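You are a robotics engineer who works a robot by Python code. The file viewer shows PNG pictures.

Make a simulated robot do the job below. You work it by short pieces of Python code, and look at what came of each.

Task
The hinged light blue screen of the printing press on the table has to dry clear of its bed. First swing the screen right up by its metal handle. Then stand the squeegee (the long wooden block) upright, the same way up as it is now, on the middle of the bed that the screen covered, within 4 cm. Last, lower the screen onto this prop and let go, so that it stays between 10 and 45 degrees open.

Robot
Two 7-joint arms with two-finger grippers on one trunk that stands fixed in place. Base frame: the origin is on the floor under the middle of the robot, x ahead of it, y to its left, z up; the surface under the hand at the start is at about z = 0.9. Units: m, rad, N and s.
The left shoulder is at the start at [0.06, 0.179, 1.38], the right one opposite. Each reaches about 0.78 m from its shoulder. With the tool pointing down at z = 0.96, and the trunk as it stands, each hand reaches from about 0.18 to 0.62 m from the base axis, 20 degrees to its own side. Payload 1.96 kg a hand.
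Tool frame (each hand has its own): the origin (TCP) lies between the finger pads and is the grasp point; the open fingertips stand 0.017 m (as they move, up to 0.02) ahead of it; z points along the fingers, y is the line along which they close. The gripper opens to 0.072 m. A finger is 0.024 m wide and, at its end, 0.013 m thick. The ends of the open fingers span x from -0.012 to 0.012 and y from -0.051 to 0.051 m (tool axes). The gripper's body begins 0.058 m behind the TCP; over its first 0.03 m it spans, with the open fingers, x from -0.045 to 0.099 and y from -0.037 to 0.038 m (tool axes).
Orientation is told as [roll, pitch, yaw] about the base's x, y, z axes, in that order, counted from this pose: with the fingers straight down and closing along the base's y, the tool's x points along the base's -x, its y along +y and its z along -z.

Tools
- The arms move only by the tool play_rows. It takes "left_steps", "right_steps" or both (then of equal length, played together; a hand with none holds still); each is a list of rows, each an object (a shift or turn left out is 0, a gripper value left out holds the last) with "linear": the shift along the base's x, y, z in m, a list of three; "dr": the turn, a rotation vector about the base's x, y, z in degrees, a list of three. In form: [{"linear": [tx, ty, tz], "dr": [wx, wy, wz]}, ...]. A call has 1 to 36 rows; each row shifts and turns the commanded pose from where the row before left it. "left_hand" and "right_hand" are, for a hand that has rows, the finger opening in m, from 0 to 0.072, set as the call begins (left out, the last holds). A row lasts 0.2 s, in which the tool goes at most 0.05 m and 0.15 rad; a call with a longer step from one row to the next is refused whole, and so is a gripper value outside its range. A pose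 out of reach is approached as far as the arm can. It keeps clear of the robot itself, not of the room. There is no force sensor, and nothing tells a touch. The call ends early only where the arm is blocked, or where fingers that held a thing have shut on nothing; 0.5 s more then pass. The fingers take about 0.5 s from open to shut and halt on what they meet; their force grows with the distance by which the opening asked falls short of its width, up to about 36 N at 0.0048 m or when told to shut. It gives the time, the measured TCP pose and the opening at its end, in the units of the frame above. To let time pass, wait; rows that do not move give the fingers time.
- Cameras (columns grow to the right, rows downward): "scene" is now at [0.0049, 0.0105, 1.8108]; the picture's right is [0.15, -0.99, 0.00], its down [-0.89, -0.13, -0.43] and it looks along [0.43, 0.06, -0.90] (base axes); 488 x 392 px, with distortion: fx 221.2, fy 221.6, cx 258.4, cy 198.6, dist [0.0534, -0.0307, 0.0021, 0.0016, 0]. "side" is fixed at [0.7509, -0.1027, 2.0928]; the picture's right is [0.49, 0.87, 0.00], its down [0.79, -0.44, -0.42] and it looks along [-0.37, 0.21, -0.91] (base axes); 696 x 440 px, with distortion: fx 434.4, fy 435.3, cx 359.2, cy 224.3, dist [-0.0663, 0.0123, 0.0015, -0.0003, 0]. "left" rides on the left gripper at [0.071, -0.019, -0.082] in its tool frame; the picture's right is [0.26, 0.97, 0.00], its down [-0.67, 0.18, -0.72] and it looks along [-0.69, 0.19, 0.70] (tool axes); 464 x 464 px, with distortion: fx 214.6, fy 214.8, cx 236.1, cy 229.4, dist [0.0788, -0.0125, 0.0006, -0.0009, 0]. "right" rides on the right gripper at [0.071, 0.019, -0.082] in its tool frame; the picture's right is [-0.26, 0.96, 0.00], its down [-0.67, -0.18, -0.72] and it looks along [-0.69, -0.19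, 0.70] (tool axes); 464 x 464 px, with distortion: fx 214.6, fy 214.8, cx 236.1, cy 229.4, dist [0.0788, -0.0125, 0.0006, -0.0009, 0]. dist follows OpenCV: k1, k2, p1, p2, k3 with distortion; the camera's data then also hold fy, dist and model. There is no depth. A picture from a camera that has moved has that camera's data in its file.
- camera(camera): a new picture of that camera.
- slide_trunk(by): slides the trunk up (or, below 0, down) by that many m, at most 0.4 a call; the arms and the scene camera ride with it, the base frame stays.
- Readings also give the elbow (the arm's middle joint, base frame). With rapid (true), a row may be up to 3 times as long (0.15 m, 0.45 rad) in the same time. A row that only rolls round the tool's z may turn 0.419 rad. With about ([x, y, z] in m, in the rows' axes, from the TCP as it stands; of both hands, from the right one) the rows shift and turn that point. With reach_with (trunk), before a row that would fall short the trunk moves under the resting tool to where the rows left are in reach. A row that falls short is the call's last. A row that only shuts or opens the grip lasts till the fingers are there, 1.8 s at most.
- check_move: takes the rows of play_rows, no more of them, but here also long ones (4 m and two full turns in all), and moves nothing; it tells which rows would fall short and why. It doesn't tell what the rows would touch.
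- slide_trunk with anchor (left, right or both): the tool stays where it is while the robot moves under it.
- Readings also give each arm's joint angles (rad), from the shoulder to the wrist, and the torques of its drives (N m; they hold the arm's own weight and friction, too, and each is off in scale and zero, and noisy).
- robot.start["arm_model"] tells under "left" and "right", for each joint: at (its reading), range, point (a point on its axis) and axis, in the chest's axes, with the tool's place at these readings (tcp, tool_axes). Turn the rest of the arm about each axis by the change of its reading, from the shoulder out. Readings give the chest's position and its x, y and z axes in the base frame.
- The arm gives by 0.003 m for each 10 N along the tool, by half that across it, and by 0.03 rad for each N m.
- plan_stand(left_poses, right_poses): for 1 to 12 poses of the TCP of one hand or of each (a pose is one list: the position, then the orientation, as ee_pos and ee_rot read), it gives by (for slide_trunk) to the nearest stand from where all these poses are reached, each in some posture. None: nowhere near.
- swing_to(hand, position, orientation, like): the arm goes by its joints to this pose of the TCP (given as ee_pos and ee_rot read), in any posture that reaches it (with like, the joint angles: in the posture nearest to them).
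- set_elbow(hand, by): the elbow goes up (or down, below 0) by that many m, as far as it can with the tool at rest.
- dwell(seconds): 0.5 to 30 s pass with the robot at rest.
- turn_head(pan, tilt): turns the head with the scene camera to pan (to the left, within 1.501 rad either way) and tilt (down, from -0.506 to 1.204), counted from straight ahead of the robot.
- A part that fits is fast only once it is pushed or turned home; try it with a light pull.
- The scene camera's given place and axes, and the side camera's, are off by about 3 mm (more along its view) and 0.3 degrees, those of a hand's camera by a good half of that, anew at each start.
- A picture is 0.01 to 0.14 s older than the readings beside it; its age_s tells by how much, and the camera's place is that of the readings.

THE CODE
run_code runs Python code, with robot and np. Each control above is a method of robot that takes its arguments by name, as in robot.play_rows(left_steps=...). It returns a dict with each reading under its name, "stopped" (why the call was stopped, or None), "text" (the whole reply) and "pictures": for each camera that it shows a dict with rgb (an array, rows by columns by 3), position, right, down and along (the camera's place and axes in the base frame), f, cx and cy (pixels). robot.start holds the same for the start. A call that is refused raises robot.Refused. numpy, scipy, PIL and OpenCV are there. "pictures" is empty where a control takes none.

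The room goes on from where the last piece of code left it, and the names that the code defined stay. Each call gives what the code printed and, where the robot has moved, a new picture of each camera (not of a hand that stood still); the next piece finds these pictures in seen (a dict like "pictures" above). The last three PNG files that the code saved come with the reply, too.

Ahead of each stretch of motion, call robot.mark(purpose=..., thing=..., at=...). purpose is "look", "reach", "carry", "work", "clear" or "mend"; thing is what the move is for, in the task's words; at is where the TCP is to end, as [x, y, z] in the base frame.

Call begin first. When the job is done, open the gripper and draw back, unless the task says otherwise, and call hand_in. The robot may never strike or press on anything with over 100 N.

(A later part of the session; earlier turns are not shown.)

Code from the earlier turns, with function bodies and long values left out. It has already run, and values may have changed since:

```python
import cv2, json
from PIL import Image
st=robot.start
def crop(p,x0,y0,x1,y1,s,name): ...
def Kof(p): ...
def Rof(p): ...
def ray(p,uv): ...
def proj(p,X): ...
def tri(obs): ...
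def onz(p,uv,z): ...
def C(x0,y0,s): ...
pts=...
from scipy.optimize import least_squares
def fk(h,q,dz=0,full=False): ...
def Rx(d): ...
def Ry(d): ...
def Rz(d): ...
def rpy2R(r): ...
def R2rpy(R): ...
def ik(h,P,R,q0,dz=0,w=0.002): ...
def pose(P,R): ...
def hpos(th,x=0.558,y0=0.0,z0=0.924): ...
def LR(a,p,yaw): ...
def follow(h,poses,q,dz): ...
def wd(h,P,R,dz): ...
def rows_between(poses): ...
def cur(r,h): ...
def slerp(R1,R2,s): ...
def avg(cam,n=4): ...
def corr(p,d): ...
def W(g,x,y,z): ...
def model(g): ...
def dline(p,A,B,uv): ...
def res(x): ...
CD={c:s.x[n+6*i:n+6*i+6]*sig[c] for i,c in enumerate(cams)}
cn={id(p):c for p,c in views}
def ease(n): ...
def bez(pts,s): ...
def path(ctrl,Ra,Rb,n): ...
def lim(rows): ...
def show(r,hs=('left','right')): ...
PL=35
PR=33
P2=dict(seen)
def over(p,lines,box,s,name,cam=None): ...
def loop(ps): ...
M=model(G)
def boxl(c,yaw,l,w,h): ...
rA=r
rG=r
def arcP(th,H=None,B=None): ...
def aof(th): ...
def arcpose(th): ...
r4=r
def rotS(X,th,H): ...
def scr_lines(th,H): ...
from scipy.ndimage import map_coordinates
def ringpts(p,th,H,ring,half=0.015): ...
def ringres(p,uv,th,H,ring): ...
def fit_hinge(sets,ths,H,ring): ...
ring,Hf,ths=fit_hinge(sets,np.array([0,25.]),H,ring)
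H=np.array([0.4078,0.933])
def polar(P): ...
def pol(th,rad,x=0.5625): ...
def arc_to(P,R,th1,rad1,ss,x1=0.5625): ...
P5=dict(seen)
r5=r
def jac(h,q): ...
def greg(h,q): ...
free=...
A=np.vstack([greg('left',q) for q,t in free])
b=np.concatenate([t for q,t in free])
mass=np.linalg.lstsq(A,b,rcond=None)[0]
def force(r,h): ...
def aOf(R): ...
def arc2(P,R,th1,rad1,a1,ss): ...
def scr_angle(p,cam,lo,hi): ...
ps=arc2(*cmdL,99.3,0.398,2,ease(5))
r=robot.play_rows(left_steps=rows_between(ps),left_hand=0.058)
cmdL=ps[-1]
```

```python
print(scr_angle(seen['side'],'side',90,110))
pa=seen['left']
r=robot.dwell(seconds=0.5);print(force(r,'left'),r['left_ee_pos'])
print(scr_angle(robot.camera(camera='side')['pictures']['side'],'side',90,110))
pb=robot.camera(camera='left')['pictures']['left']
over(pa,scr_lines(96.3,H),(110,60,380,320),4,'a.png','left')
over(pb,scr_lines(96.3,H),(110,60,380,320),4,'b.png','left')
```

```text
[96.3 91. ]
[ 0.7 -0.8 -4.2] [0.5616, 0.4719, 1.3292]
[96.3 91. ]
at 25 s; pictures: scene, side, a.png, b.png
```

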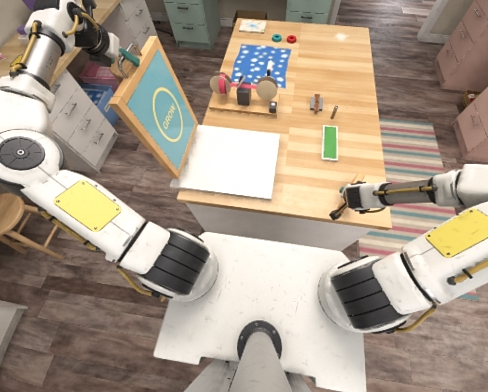

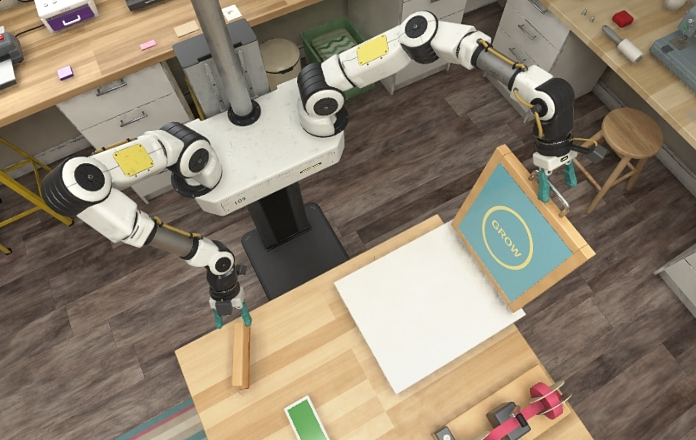

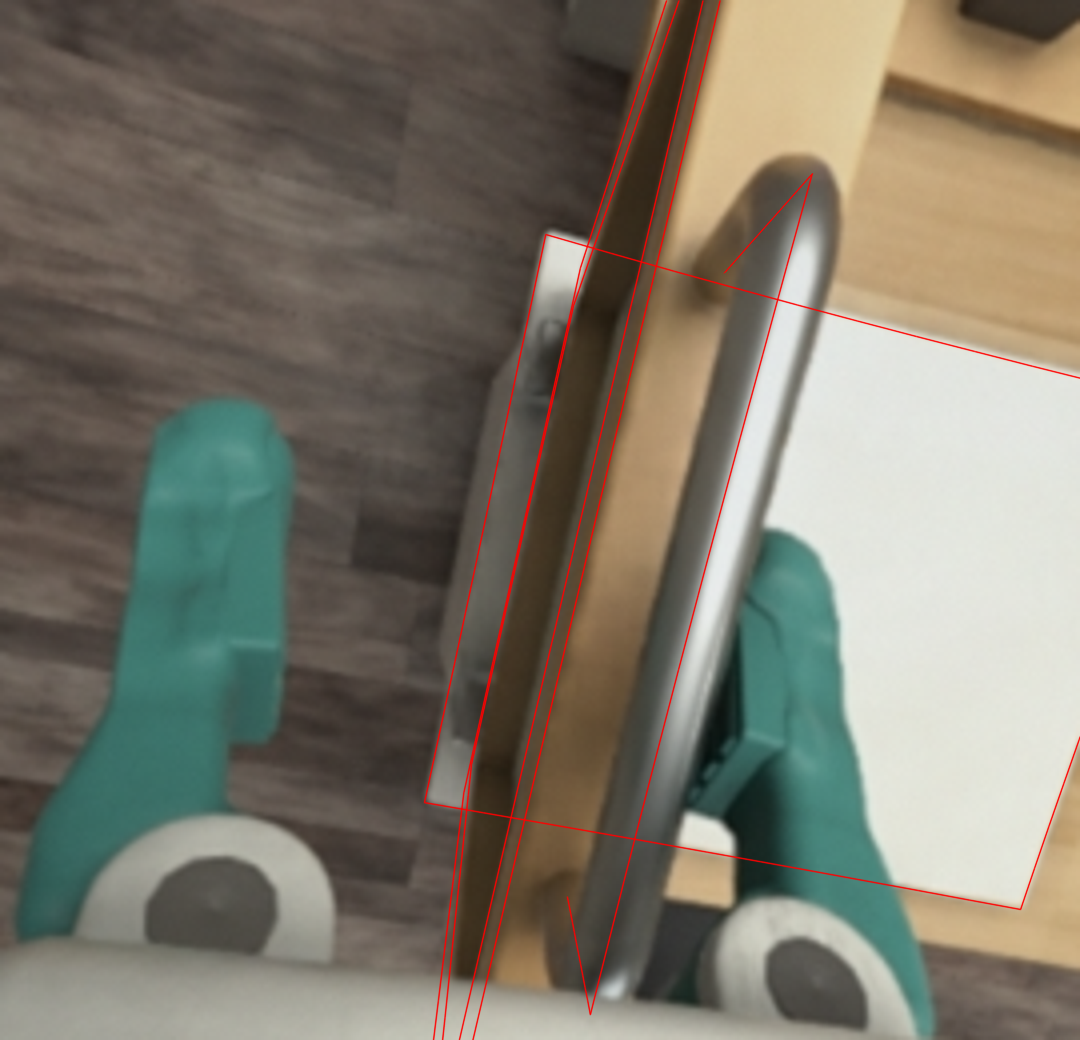

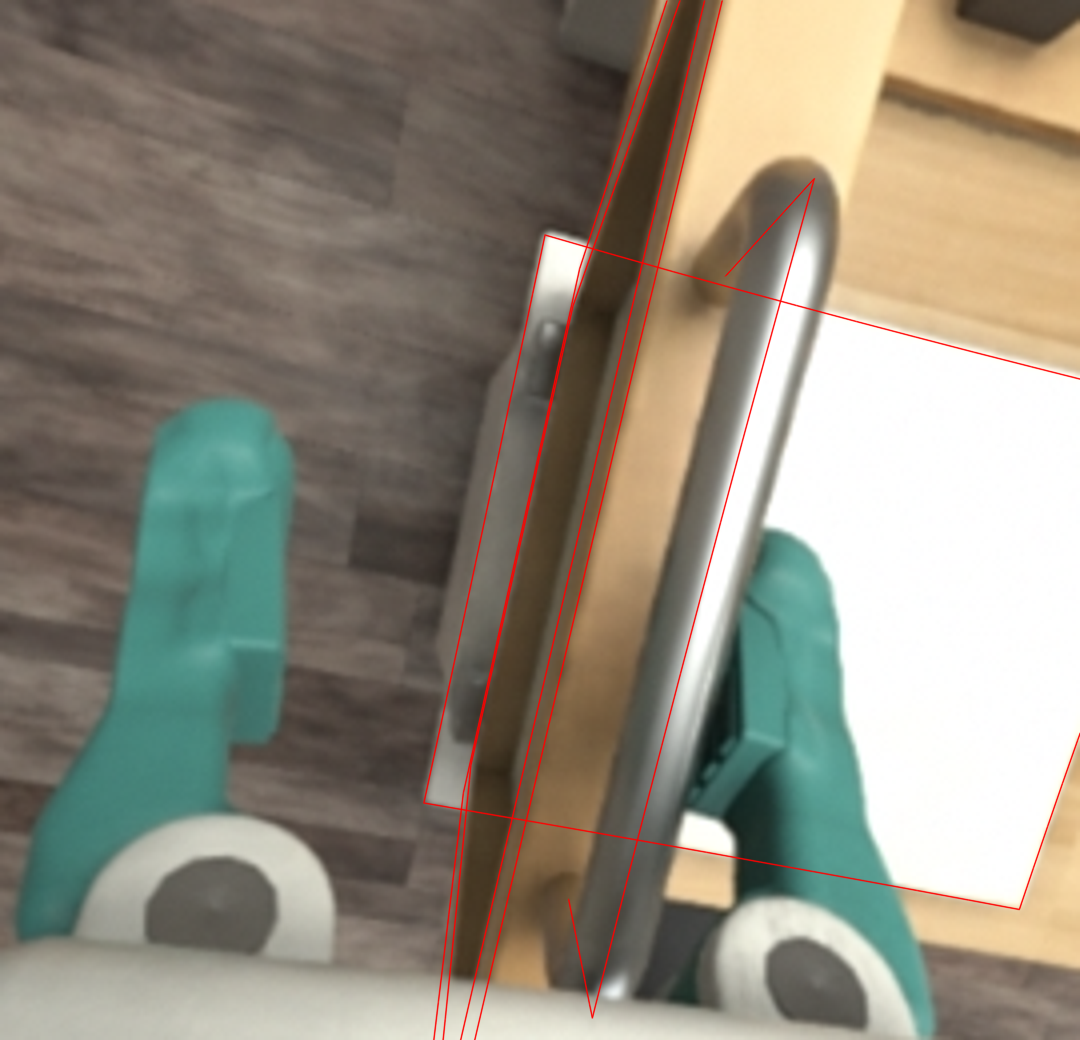

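```python
def ang(lo=90,hi=122): return scr_angle(robot.camera(camera='side')['pictures']['side'],'side',lo,hi)[0]
thh=99.3;ths_=96.3
for k in range(8):
    thn=ths_+3.0+1.5
    a1=2 if thn<108 else 2+(thn-108)*1.6
    nn=1 if thn-thh<2.2 else 3
    ps=arc2(*cmdL,thn,0.398,a1,ease(nn));r=robot.play_rows(left_steps=rows_between(ps));cmdL=ps[-1];thh=thn
    new=ang();F=force(r,'left');err=np.array(r['left_ee_pos'])-cmdL[0]
    print(r['time'],'hand',round(thh,1),round(polar(r['left_ee_pos'])[0],2),'screen',new,F,err,r['left_opening'],r['stopped'])
    adv=new-ths_;ths_=new
    if r['stopped'] or adv<1.15 or F[1]>6 or thh-new<2: break
```

```text
25.7 hand 100.8 100.62 screen 97.8 [ 0.9  0.8 -5.6] [-0.001  -0.0009  0.0021] 0.058 None
26.2 hand 102.3 102.28 screen 99.4 [ 0.1  0.5 -8. ] [-0.0008  0.0007  0.004 ] 0.058 None
26.9 hand 103.9 103.59 screen 100.9 [ -2.3  -0.4 -13.2] [-0.0014 -0.001   0.005 ] 0.058 None
27.5 hand 105.4 105.13 screen 102.7 [ -1.1  -0.9 -13.8] [-0.001  -0.0007  0.0046] 0.058 None
28.1 hand 107.2 106.93 screen 104.6 [ -1.    0.7 -17.2] [-0.0017 -0.0002  0.0057] 0.058 None
28.8 hand 109.1 107.56 screen 104.8 [ -0.4  10.8 -20. ] [-0.0027 -0.0078  0.0106] 0.0587 None
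at 29 s; pictures: scene, left, side
```

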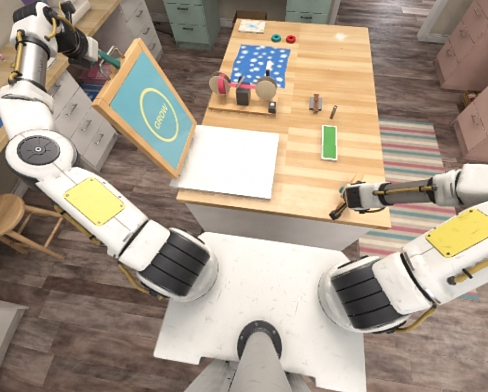

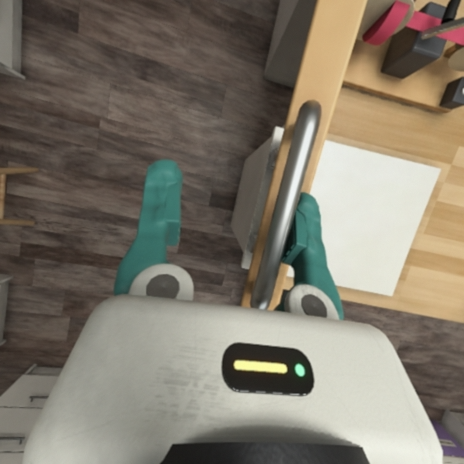

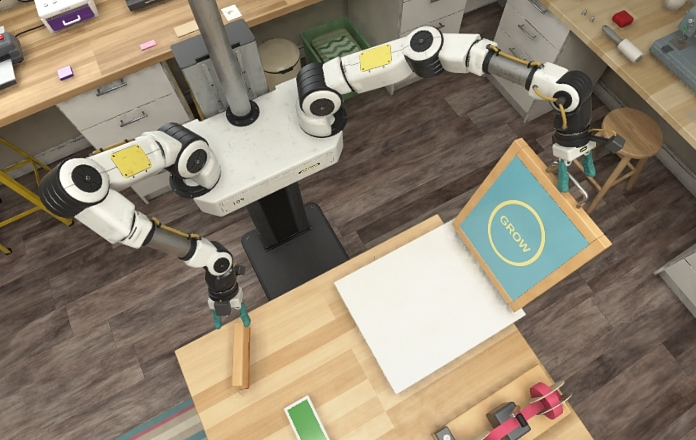

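```python
rb=C(150,0,5);R2=corr(P2['right'],CD['right'])
ex={'sq top near-left':rb(461,452),'sq top near-right':rb(229,520),'sq top far-left':rb(578,958),'sq top far-right':rb(476,982)}
Q={k:tri([(corr(p,CD[cn[id(p)]]),uv) for p,uv in pts[k]]+[(R2,u)]*3)[0] for k,u in ex.items()};print(Q)
sqc=np.mean(list(Q.values()),0);d=Q['sq top far-left']+Q['sq top far-right']-Q['sq top near-left']-Q['sq top near-right'];sqyaw=np.degrees(np.arctan2(d[1],d[0]));print(sqc,sqyaw)
sdir=Rz(sqyaw)@[1,0,0];RgR=Rz(sqyaw)@LR(0,PR,0);PgR=sqc-0.008*sdir-[0,0,0.013]
Pr,Rr_=cur(r,'right')
psR=path([Pr,PgR-0.04*RgR[:,2],PgR],Rr_,RgR,7)
Ppl=np.array([0.555,0.214,PgR[2]+0.015]);Rpl=LR(0,PR,0)
c=robot.check_move(right_steps=rows_between(psR+path([PgR,PgR+[0,0,.09],Ppl+[0,0,.08],Ppl],RgR,Rpl,14)[1:]));print(c['text'])
psL=[cmdL]+[(pol(t,rad),LR(2,PL,180)) for t,rad in[(107.6,0.405),(106.6,0.406),(105.5,0.406),(104.7,0.406),(104.5,0.406),(104.5,0.406),(104.5,0.406)]]
if c['text'].startswith('every'):
    robot.mark(purpose='reach',thing='squeegee',at=[float(x) for x in PgR])
    r=robot.play_rows(left_steps=rows_between(psL),right_steps=rows_between(psR));cmdL=psL[-1];cmdR=psR[-1];show(r)
    print(force(r,'left'),np.array(r['left_ee_pos'])-cmdL[0],np.array(r['right_ee_pos'])-cmdR[0],ang())
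```

```text
{'sq top near-left': array([ 0.3925, -0.2418,  0.9699]), 'sq top near-right': array([ 0.3809, -0.264 ,  0.9703]), 'sq top far-left': array([ 0.5338, -0.308 ,  0.9681]), 'sq top far-right': array([ 0.523 , -0.3304,  0.9687])}
[ 0.4576 -0.286   0.9693] -25.0667806948247
every row is in reach
t 31.0 stopped None chest [0.0018, 0.0014, 1.2799]
left [0.563, 0.5103, 1.3277] [-0.042, 0.605, 3.12] 0.0581 q [1.257, 1.068, 1.466, 0.974, 2.175, -1.171, -0.283] tau [-0.43, -14.68, 5.28, -2.17, 0.03, 0.65, -0.03]
right [0.4507, -0.2804, 0.9583] [-0.006, -0.577, -0.427] 0.0549 q [0.935, 1.127, 0.696, 2.136, 0.651, -0.757, -0.993] tau [0.16, -11.03, 4.78, -0.92, -0.37, -0.33, 0.04]
[ 0.4  0.  -2.9] [0.0005 0.0008 0.0016] [0.0004 0.0022 0.002 ] 104.6
at 31 s; pictures: scene, right, left, side
```

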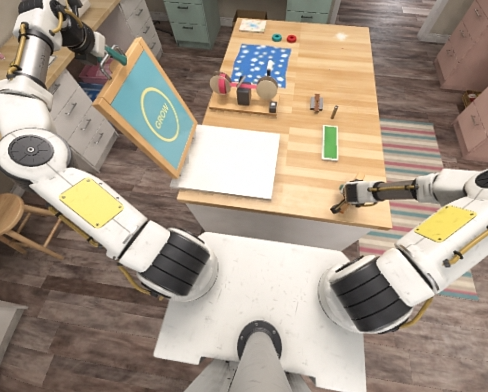

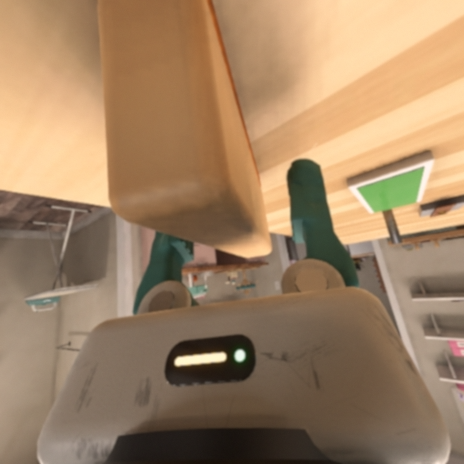

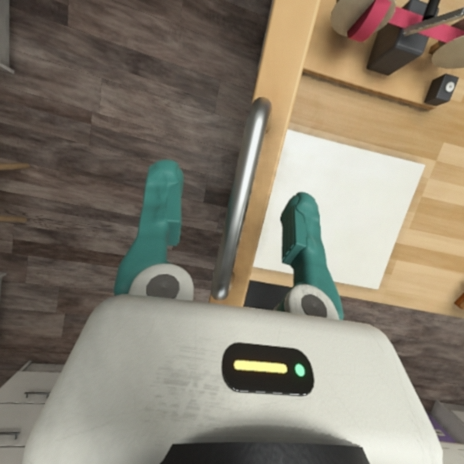

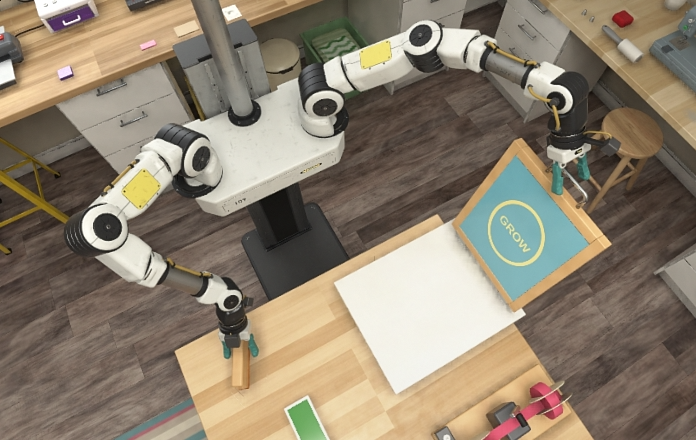

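```python
P6=dict(seen)
over(P6['right'],boxl(sqc,sqyaw,.157,.025,.069),(60,0,380,300),3,'a.png','right')
Pr,Rr_=cur(r,'right');print('centre in tool',Rr_.T@(sqc-Pr))
# bed thickness from the close left view (bed's side face)
q=corr(P2['left'],CD['left']);cc=C(130,60,5)
def ony(p,uv,y):
    o,d=ray(p,uv);return o+d*(y-o[1])/d[1]
print(ony(q,cc(575,0),0.0183),ony(q,cc(612,0),0.0183),ony(q,cc(322,1190),0.0183),ony(q,cc(370,1190),0.0183))
crop(P6['side'],200,295,290,405,9,'b.png')
```

```text
centre in tool [-0.0132 -0.0023 -0.0045]
[0.654  0.0183 0.911 ] [0.663  0.0183 0.8953] [0.4717 0.0183 0.9173] [0.4608 0.0183 0.893 ]
at 31 s; pictures: a.png, b.png
```

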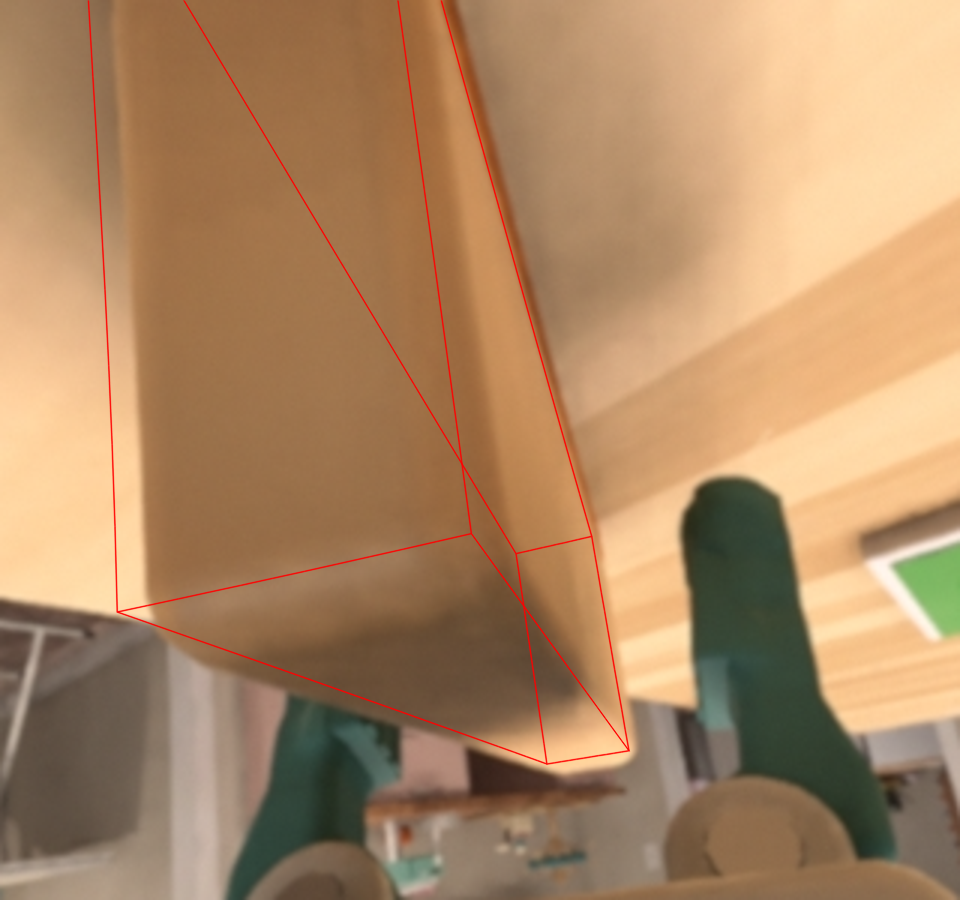

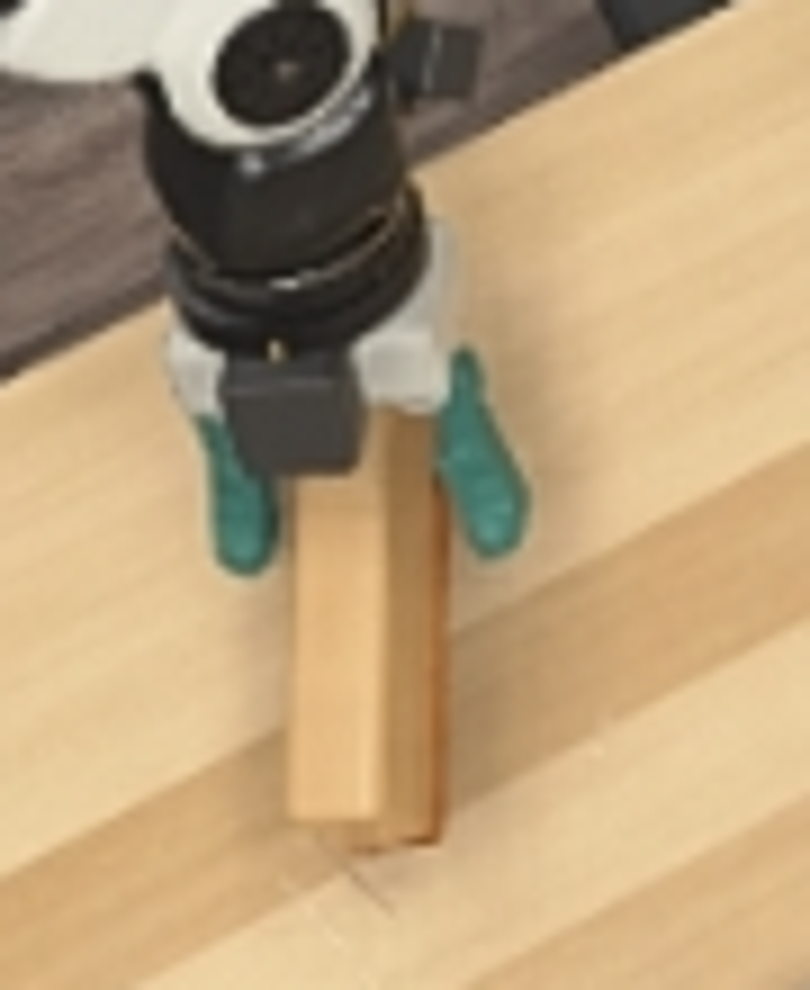

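```python
r=robot.play_rows(right_steps=[{}],right_hand=0.015);show(r,['right']);rGR=r
pG=robot.camera(camera='right')['pictures']['right']
Pr,Rr_=cur(r,'right');PgrabR=Pr.copy()
if 0.018<r['right_opening']<0.03:
    Ppl=np.array([0.556,0.215,Pr[2]+0.018]);Rpl=Rz(-sqyaw)@Rr_
    Ph=Ppl+[0,0,0.012]
    psR=path([Pr,Pr+[0,0,.08],Pr+[0.02,0.1,.08],Ph+[0,0,.06],Ph],Rr_,Rpl,20);rs=rows_between(psR);print(lim(rs))
    c=robot.check_move(right_steps=rs+[{'linear':[0,0,-0.016]}]);print(c['text'])
    if c['text'].startswith('every'):
        robot.mark(purpose='carry',thing='squeegee to the middle of the bed',at=[float(x) for x in Ppl])
        r=robot.play_rows(right_steps=rs);cmdR=psR[-1];show(r);print(np.array(r['right_ee_pos'])-cmdR[0],R2rpy(Rpl))
Image.fromarray(pG['rgb']).save('a.png')
```

```text
t 32.4 stopped None chest [0.002, 0.0012, 1.2798]
right [0.451, -0.2819, 0.9557] [-0.005, -0.574, -0.436] 0.0281 q [0.935, 1.127, 0.695, 2.136, 0.653, -0.761, -0.988] tau [-0.14, -11.34, 4.8, -1.31, -0.31, -0.44, 0.03]
(np.float64(0.054865003372150396), np.float64(0.02989912897437555))
every row is in reach
Traceback (most recent call last):
  File "code29", line 12, in <module>
    r=robot.play_rows(right_steps=rs);cmdR=psR[-1];show(r);print(np.array(r['right_ee_pos'])-cmdR[0],R2rpy(Rpl))
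Refused: row 11 steps farther than a row can; nothing moved
at 32 s; pictures: scene, right, side
```

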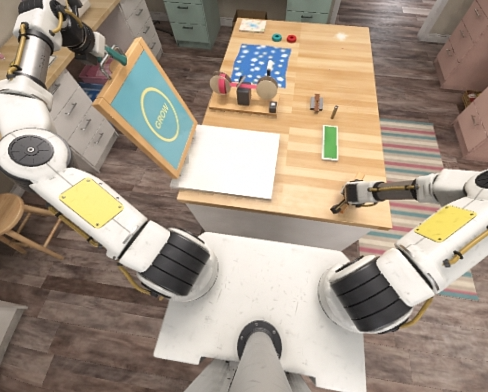

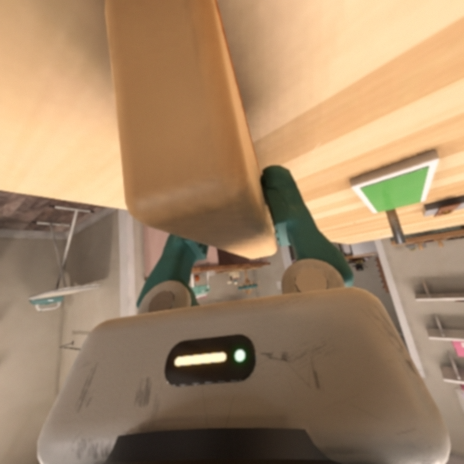

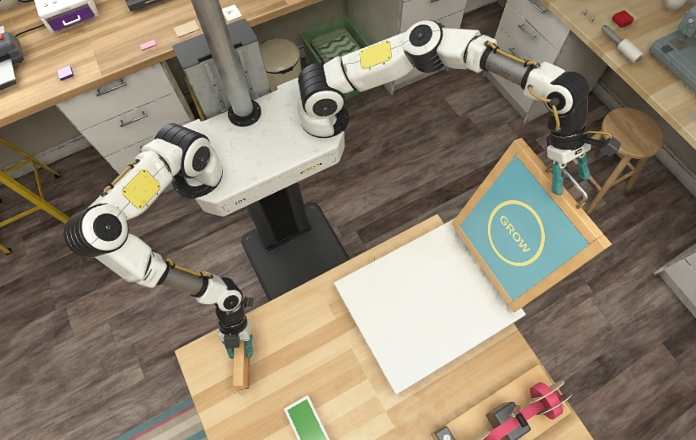

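```python
P7=dict(seen)
psR=path([Pr,Pr+[0,0,.08],Pr+[0.03,0.16,.08],Ph+[0,0,.06],Ph],Rr_,Rpl,23);rs=rows_between(psR);print(lim(rs))
robot.mark(purpose='carry',thing='squeegee to the middle of the bed',at=[float(x) for x in Ppl])
r=robot.play_rows(right_steps=rs);cmdR=psR[-1];show(r);print(np.array(r['right_ee_pos'])-cmdR[0],R2rpy(Rpl))
```

```text
(np.float64(0.04627013723848465), np.float64(0.026063917267518864))
t 38.1 stopped None chest [0.0021, 0.0027, 1.2806]
left [0.5629, 0.51, 1.3262] [-0.042, 0.605, 3.122] 0.0581 q [1.262, 1.065, 1.468, 0.984, 2.175, -1.168, -0.276] tau [-0.32, -14.74, 5.42, -2.45, 0.06, 0.64, -0.03]
right [0.5554, 0.2148, 0.9885] [-0.008, -0.575, 0.002] 0.0281 q [-0.457, 1.59, 0.974, 0.73, 1.403, -0.984, -1.74] tau [-0.1, -17.45, 4.37, -3.58, -0.53, 0.09, 0.0]
[-0.0006 -0.0002  0.0028] [-0.005  -0.574   0.0015]
at 38 s; pictures: scene, right, side
```

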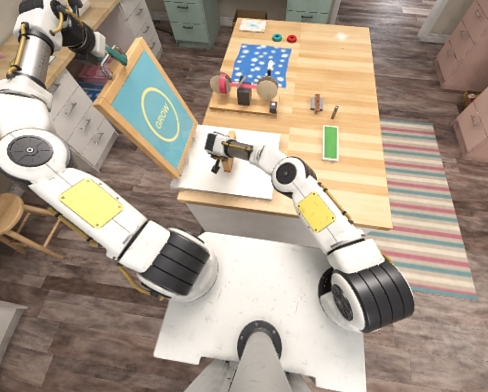

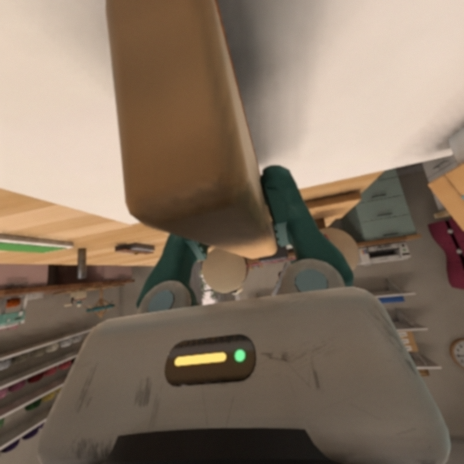

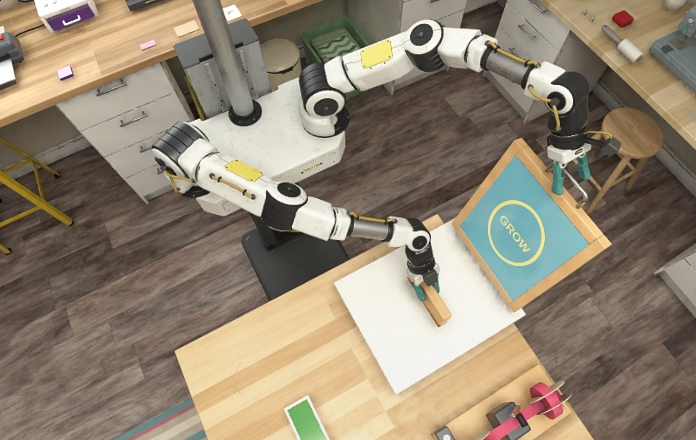

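```python
P8=dict(seen);r8=r
Pr8,Rr8=cur(r,'right');c8=Pr8+Rr8@Rr_.T@(sqc-Pr);print(c8)
bl=boxl(c8,0,.157,.028,.07)+loop([M['bed '+k] for k in('near-right','far-right','far-left','near-left')])
over(P8['side'],bl,(385,245,475,345),9,'a.png','side')
over(P8['right'],bl,(0,0,464,300),3,'b.png','right')
over(P8['scene'],bl,(195,115,275,185),10,'c.png','scene')
```

```text
[0.5631 0.2139 1.0021]
at 38 s; pictures: a.png, b.png, c.png
```

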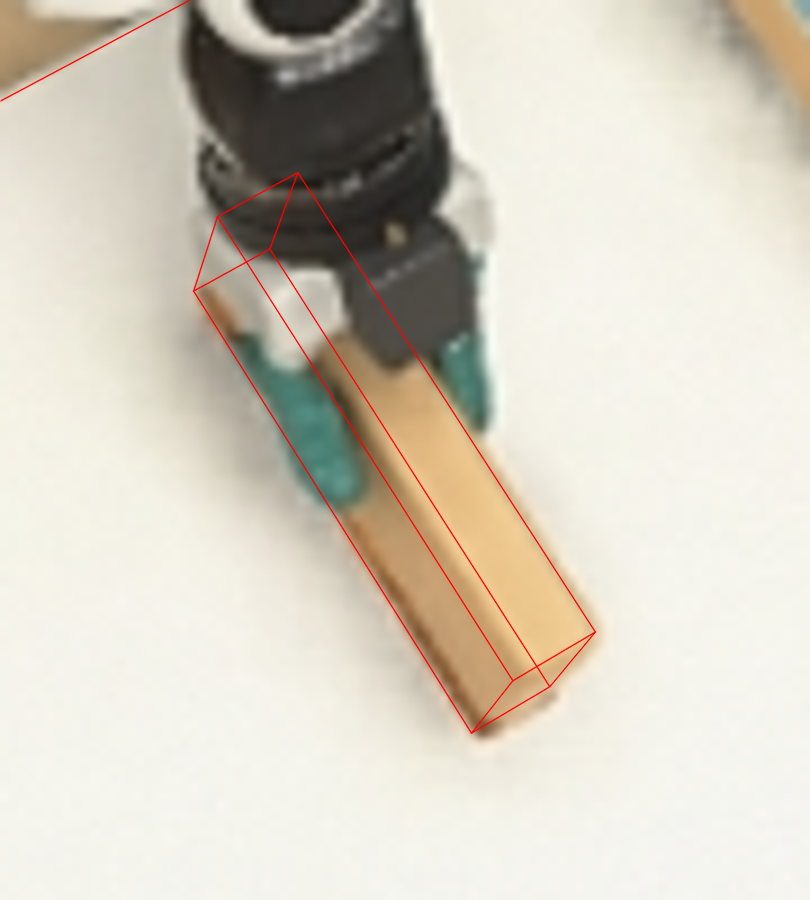

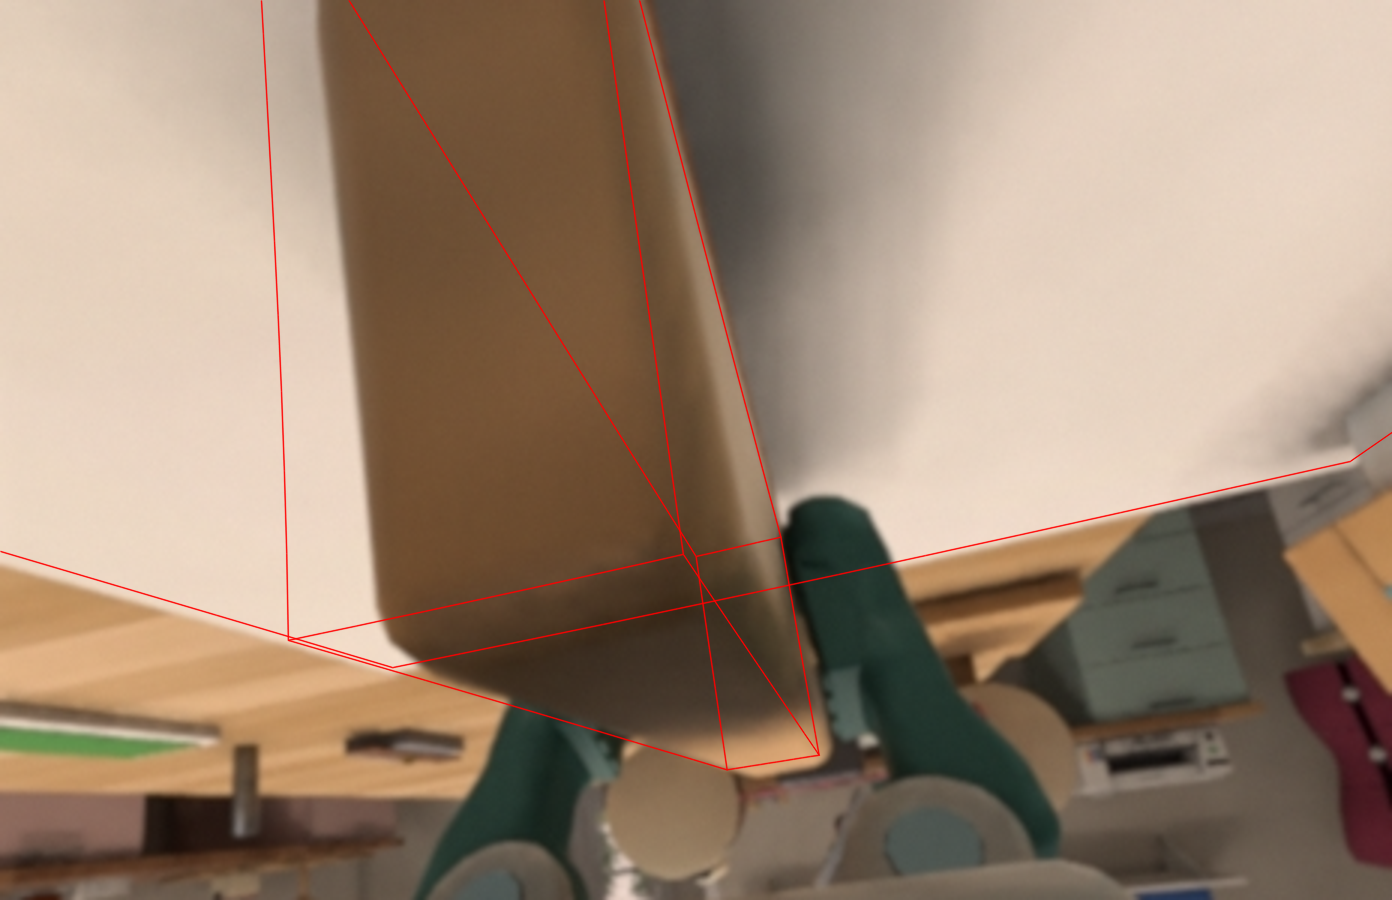

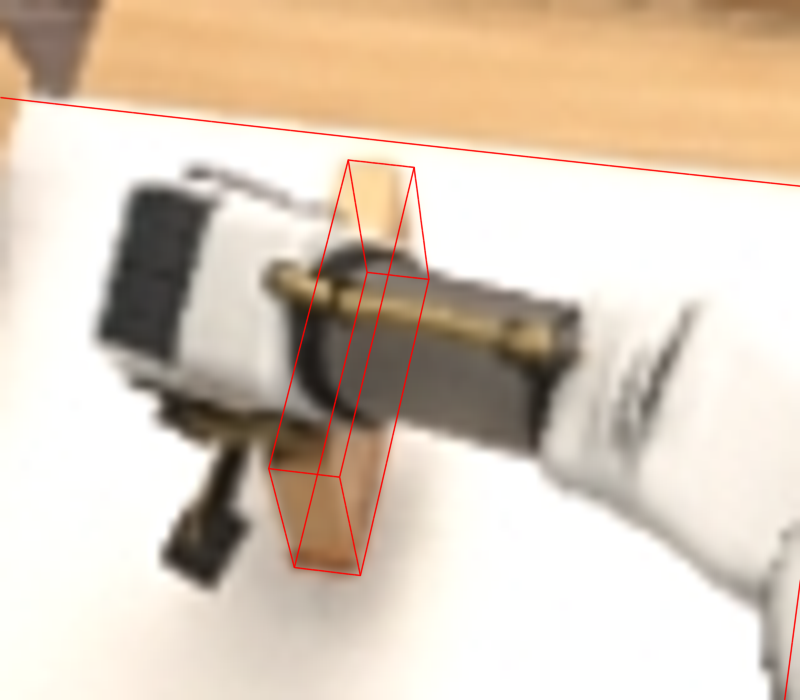

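```python
def lean(p):
    g=cv2.GaussianBlur(p['rgb'].astype(float).sum(2),(0,0),1);ds=[]
    for v in range(8,170,6):
        e=-np.gradient(g[v]);i=85+np.argmax(e[85:140]);u=i+0.5*(e[i-1]-e[i+1])/(e[i-1]-2*e[i]+e[i+1]);ds.append(ray(p,(u,v))[1])
    nrm=np.linalg.svd(np.array(ds))[2][-1];return np.degrees(np.arctan(-nrm[2]/nrm[1])),nrm
l6,l8=lean(P6['right']),lean(P8['right']);print(l6,lean(P7['right']),l8)
roll=float(np.clip(l8[0]-l6[0],-2.5,2.5))
Pd=cmdR[0]+[0,0.001,-0.017];ps=path([cmdR[0],Pd],cmdR[1],Rx(roll)@cmdR[1],4)
r=robot.play_rows(right_steps=rows_between(ps));cmdR=ps[-1];show(r,['right'])
print(np.array(r['right_ee_pos'])-Pr8,force(r8,'right'),force(r,'right'),lean(robot.camera(camera='right')['pictures']['right']))
```

```text
(np.float64(-2.7754125560066196), array([0.9217, 0.3874, 0.0188])) (np.float64(1.549134296856282), array([-0.8965, -0.4428,  0.012 ])) (np.float64(2.2223724280361496), array([-0.6106, -0.7913,  0.0307]))
t 39.3 stopped None chest [0.0026, 0.0024, 1.2803]
right [0.5553, 0.2171, 0.9764] [0.041, -0.58, -0.024] 0.0281 q [-0.457, 1.616, 0.969, 0.719, 1.386, -0.934, -1.707] tau [-0.49, -10.47, 2.66, -0.21, 0.62, 0.23, 0.17]
[-0.0001  0.0023 -0.0121] [ 0.3 -0.3 -0.2] [  0.5   1.5 -13.4] (np.float64(-0.0964685297467045), array([0.6113, 0.7914, 0.0013]))
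at 39 s; pictures: scene, right, side
```

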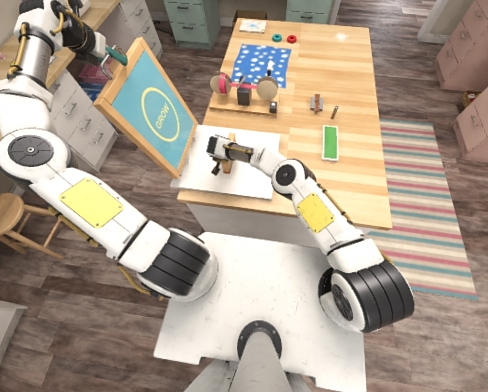

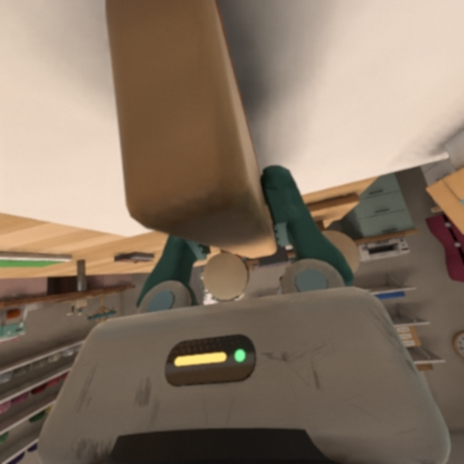

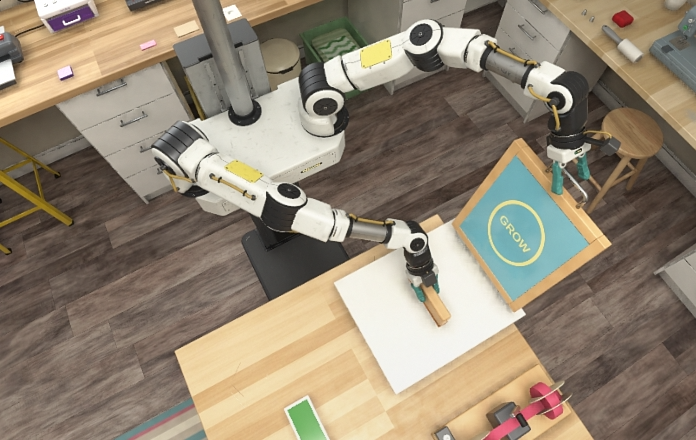

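```python
Pend=np.array([0.41,-0.28,1.10])
robot.mark(purpose='clear',thing='squeegee',at=[float(x) for x in Pend])
r=robot.play_rows(right_steps=[{'linear':[0,0,0.003]},{},{}],right_hand=0.066);show(r,['right'])
Pa=cmdR[0]+[0,0,0.003];Ra=cmdR[1]
if r['right_opening']>0.06:
    Pb=Pa+[-0.03,0,0.055]
    psR=[(Pa+(Pb-Pa)*s,Ra) for s in(0,0.2,0.55,1)]
    ss=np.linspace(0,1,400);cv=np.array([bez([Pb,Pb+[-0.04,0,0.07],Pend+[0.02,0.2,0],Pend],s) for s in ss]);al=np.r_[0,np.cumsum(np.linalg.norm(np.diff(cv,axis=0),axis=1))]
    v=np.array([3.2,3.8,4.4,4.6,4.6,4.6,4.6,4.6,4.6,4.4,4,3.2,2.2,1.2]);fr=np.cumsum(v)/v.sum()
    psR+=[(np.array([np.interp(f*al[-1],al,cv[:,i]) for i in range(3)]),Ra) for f in fr]
    psL=[cmdL]*(len(psR)-2)+[(pol(104.35,0.4035),cmdL[1]),(pol(104.2,0.401),cmdL[1])]
    psL=[cmdL,psL[-2]]+[psL[-1]]*(len(psR)-2)
    rs=rows_between(psR);ls=rows_between(psL);print(lim(rs));c=robot.check_move(right_steps=rs,left_steps=ls);print(c['text'])
    if c['text'].startswith('every'):
        r=robot.play_rows(right_steps=rs,left_steps=ls,left_hand=0.003);cmdR=psR[-1];cmdL=psL[-1];show(r)
        print(force(r,'left'),polar(r['left_ee_pos']),ang())
```

```text
t 40.3 stopped None chest [0.0025, 0.0019, 1.2799]
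right [0.5563, 0.2162, 0.9744] [0.049, -0.581, -0.027] 0.0657 q [-0.443, 1.611, 0.963, 0.747, 1.379, -0.925, -1.686] tau [-0.46, -16.38, 4.01, -3.33, -0.5, 0.16, 0.08]
(np.float64(0.045418100574472604), np.float64(0.0))
every row is in reach
t 45.0 stopped None chest [0.0031, 0.0006, 1.2794]
left [0.5612, 0.5069, 1.3231] [-0.039, 0.613, 3.121] 0.0036 q [1.276, 1.07, 1.468, 1.014, 2.173, -1.145, -0.267] tau [-0.63, -14.92, 5.84, -1.86, 0.15, 0.71, -0.05]
right [0.4104, -0.2774, 1.101] [0.049, -0.575, -0.028] 0.0657 q [1.442, 0.536, 1.056, 2.44, 1.016, -0.154, -1.6] tau [-0.08, -6.12, 3.33, -3.28, -0.06, 0.01, 0.06]
[ 0.4 -0.8 -2.2] (np.float64(104.25375577697734), np.float64(0.4024907700805075)) 104.4
at 45 s; pictures: scene, right, left, side
```

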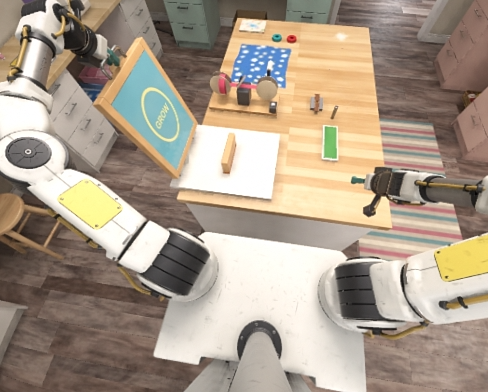

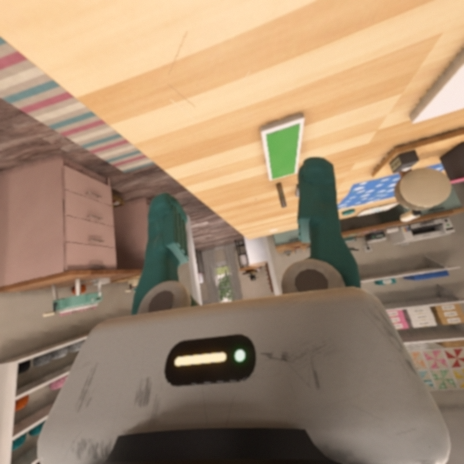

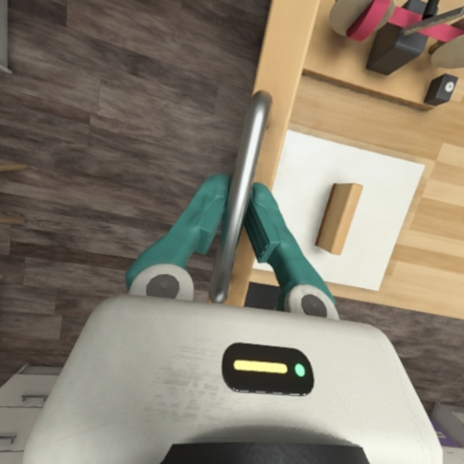

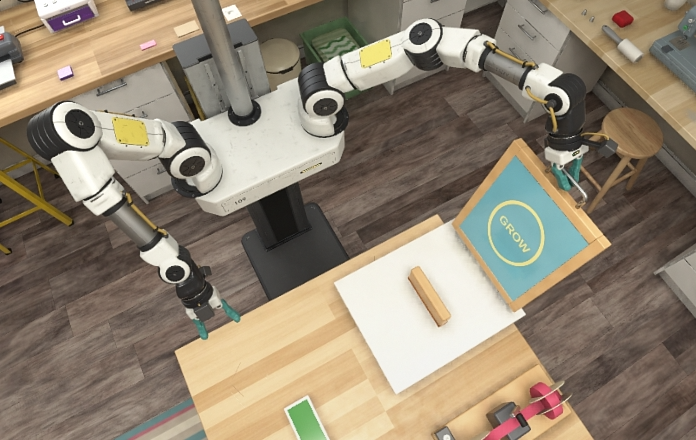

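```python
P9=dict(seen)
c9=np.array([0.564,0.217,0.988]);bedl=loop([M['bed '+k] for k in('near-right','far-right','far-left','near-left')])
bl=boxl(c9,0,.16,.028,.072)+bedl
over(P9['side'],bl,(385,245,475,345),8,'a.png','side');over(P9['left'],bl,(290,165,390,270),8,'b.png','left')
ps=arc2(*cmdL,24.0,0.4015,22,ease(24));ls=rows_between(ps);print(lim(ls))
c=robot.check_move(left_steps=ls);print(c['text'])
if c['text'].startswith('every'):
    robot.mark(purpose='work',thing='screen, lowered onto the squeegee',at=[float(x) for x in pol(22,0.4015)])
    r=robot.play_rows(left_steps=ls);cmdL=ps[-1];show(r,['left']);print(force(r,'left'),polar(r['left_ee_pos']),ang(15,106))
```

```text
(np.float64(0.03202801584863606), np.float64(0.019898270444801032))
every row is in reach
t 50.3 stopped None chest [0.0033, -0.0022, 1.2804]
left [0.5634, 0.0386, 1.0954] [-0.455, 0.559, 2.886] 0.0036 q [0.178, 0.976, 0.85, 1.686, 1.407, -1.068, 1.4] tau [0.51, -13.6, 3.16, -3.8, -0.76, -0.67, -0.03]
[ 1.3  1.6 -0.9] (np.float64(23.743253349195154), np.float64(0.4033390633201797)) 24.1
at 50 s; pictures: scene, left, side, a.png, b.png
```

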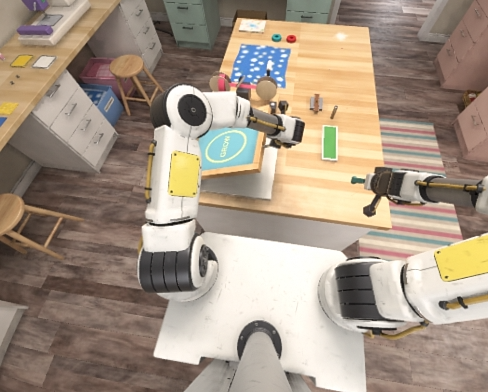

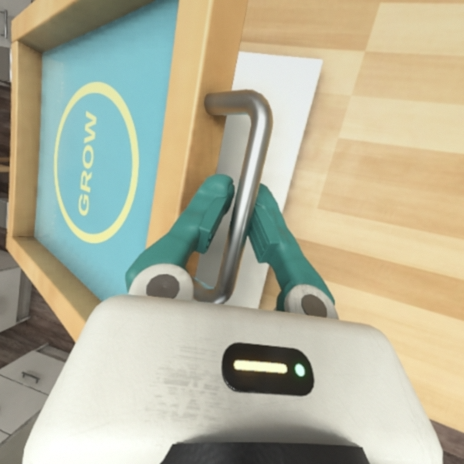

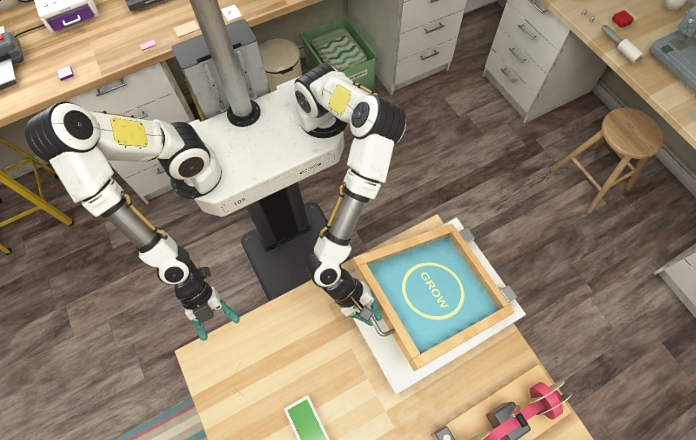

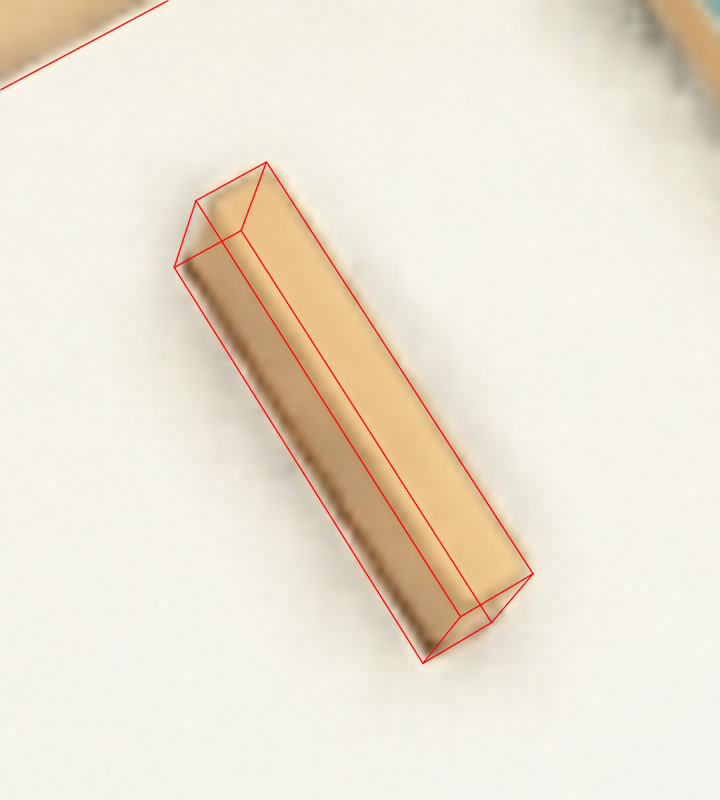

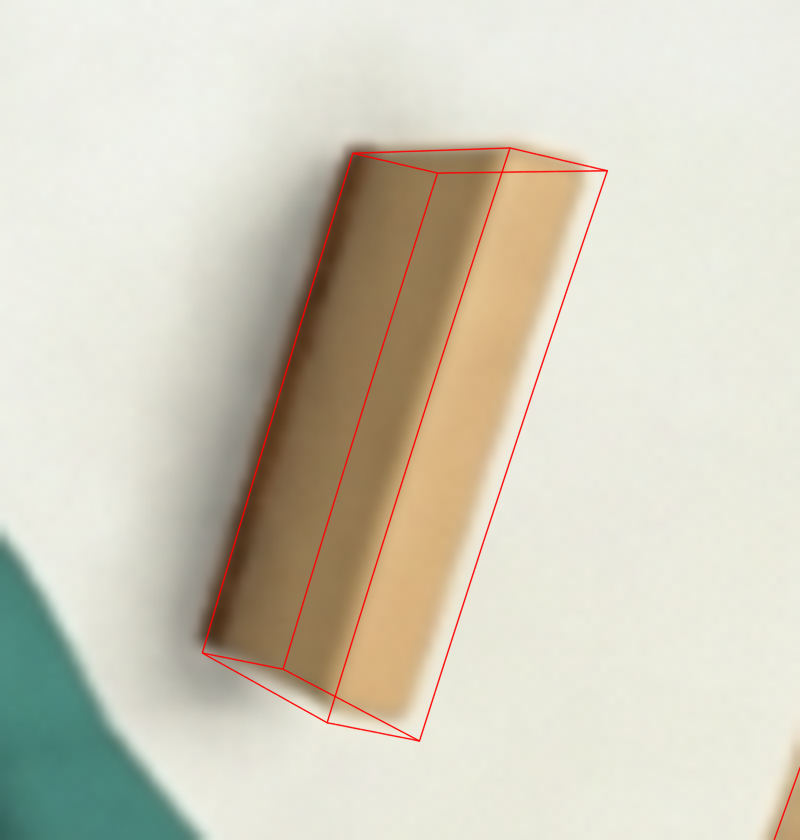

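```python
def ang2():
    p=corr(robot.camera(camera='side')['pictures']['side'],CD['side']);t=scr_angle(robot.camera(camera='side')['pictures']['side'],'side',12,28)[0]
    rg=np.r_[ring[:2],0.9185,ring[3:]];uv=ringpts(p,t,H,rg)
    return round(float(least_squares(lambda x:ringres(p,uv,x[0],H,rg),[t],diff_step=1e-4).x[0]),2)
last=ang2();thh=24.0;print(last)
for thn in(22.4,21.6,20.9,20.2):
    ps=arc2(*cmdL,thn,0.4015,22,ease(3 if thh-thn>1 else 2));r=robot.play_rows(left_steps=rows_between(ps));cmdL=ps[-1]
    new=ang2();F=force(r,'left');print(thn,np.round(polar(r['left_ee_pos']),4),'screen',new,F,r['left_opening'],r['stopped'])
    lag=(thh-thn)-(last-new);thh=thn;last=new
    if r['stopped'] or lag>0.35 or F[2]<-5: break
```

```text
24.07
22.4 [22.3995  0.402 ] screen 23.46 [ 0.9 -0.3 -1.5] 0.0038 None
at 52 s; pictures: scene, left, side
```

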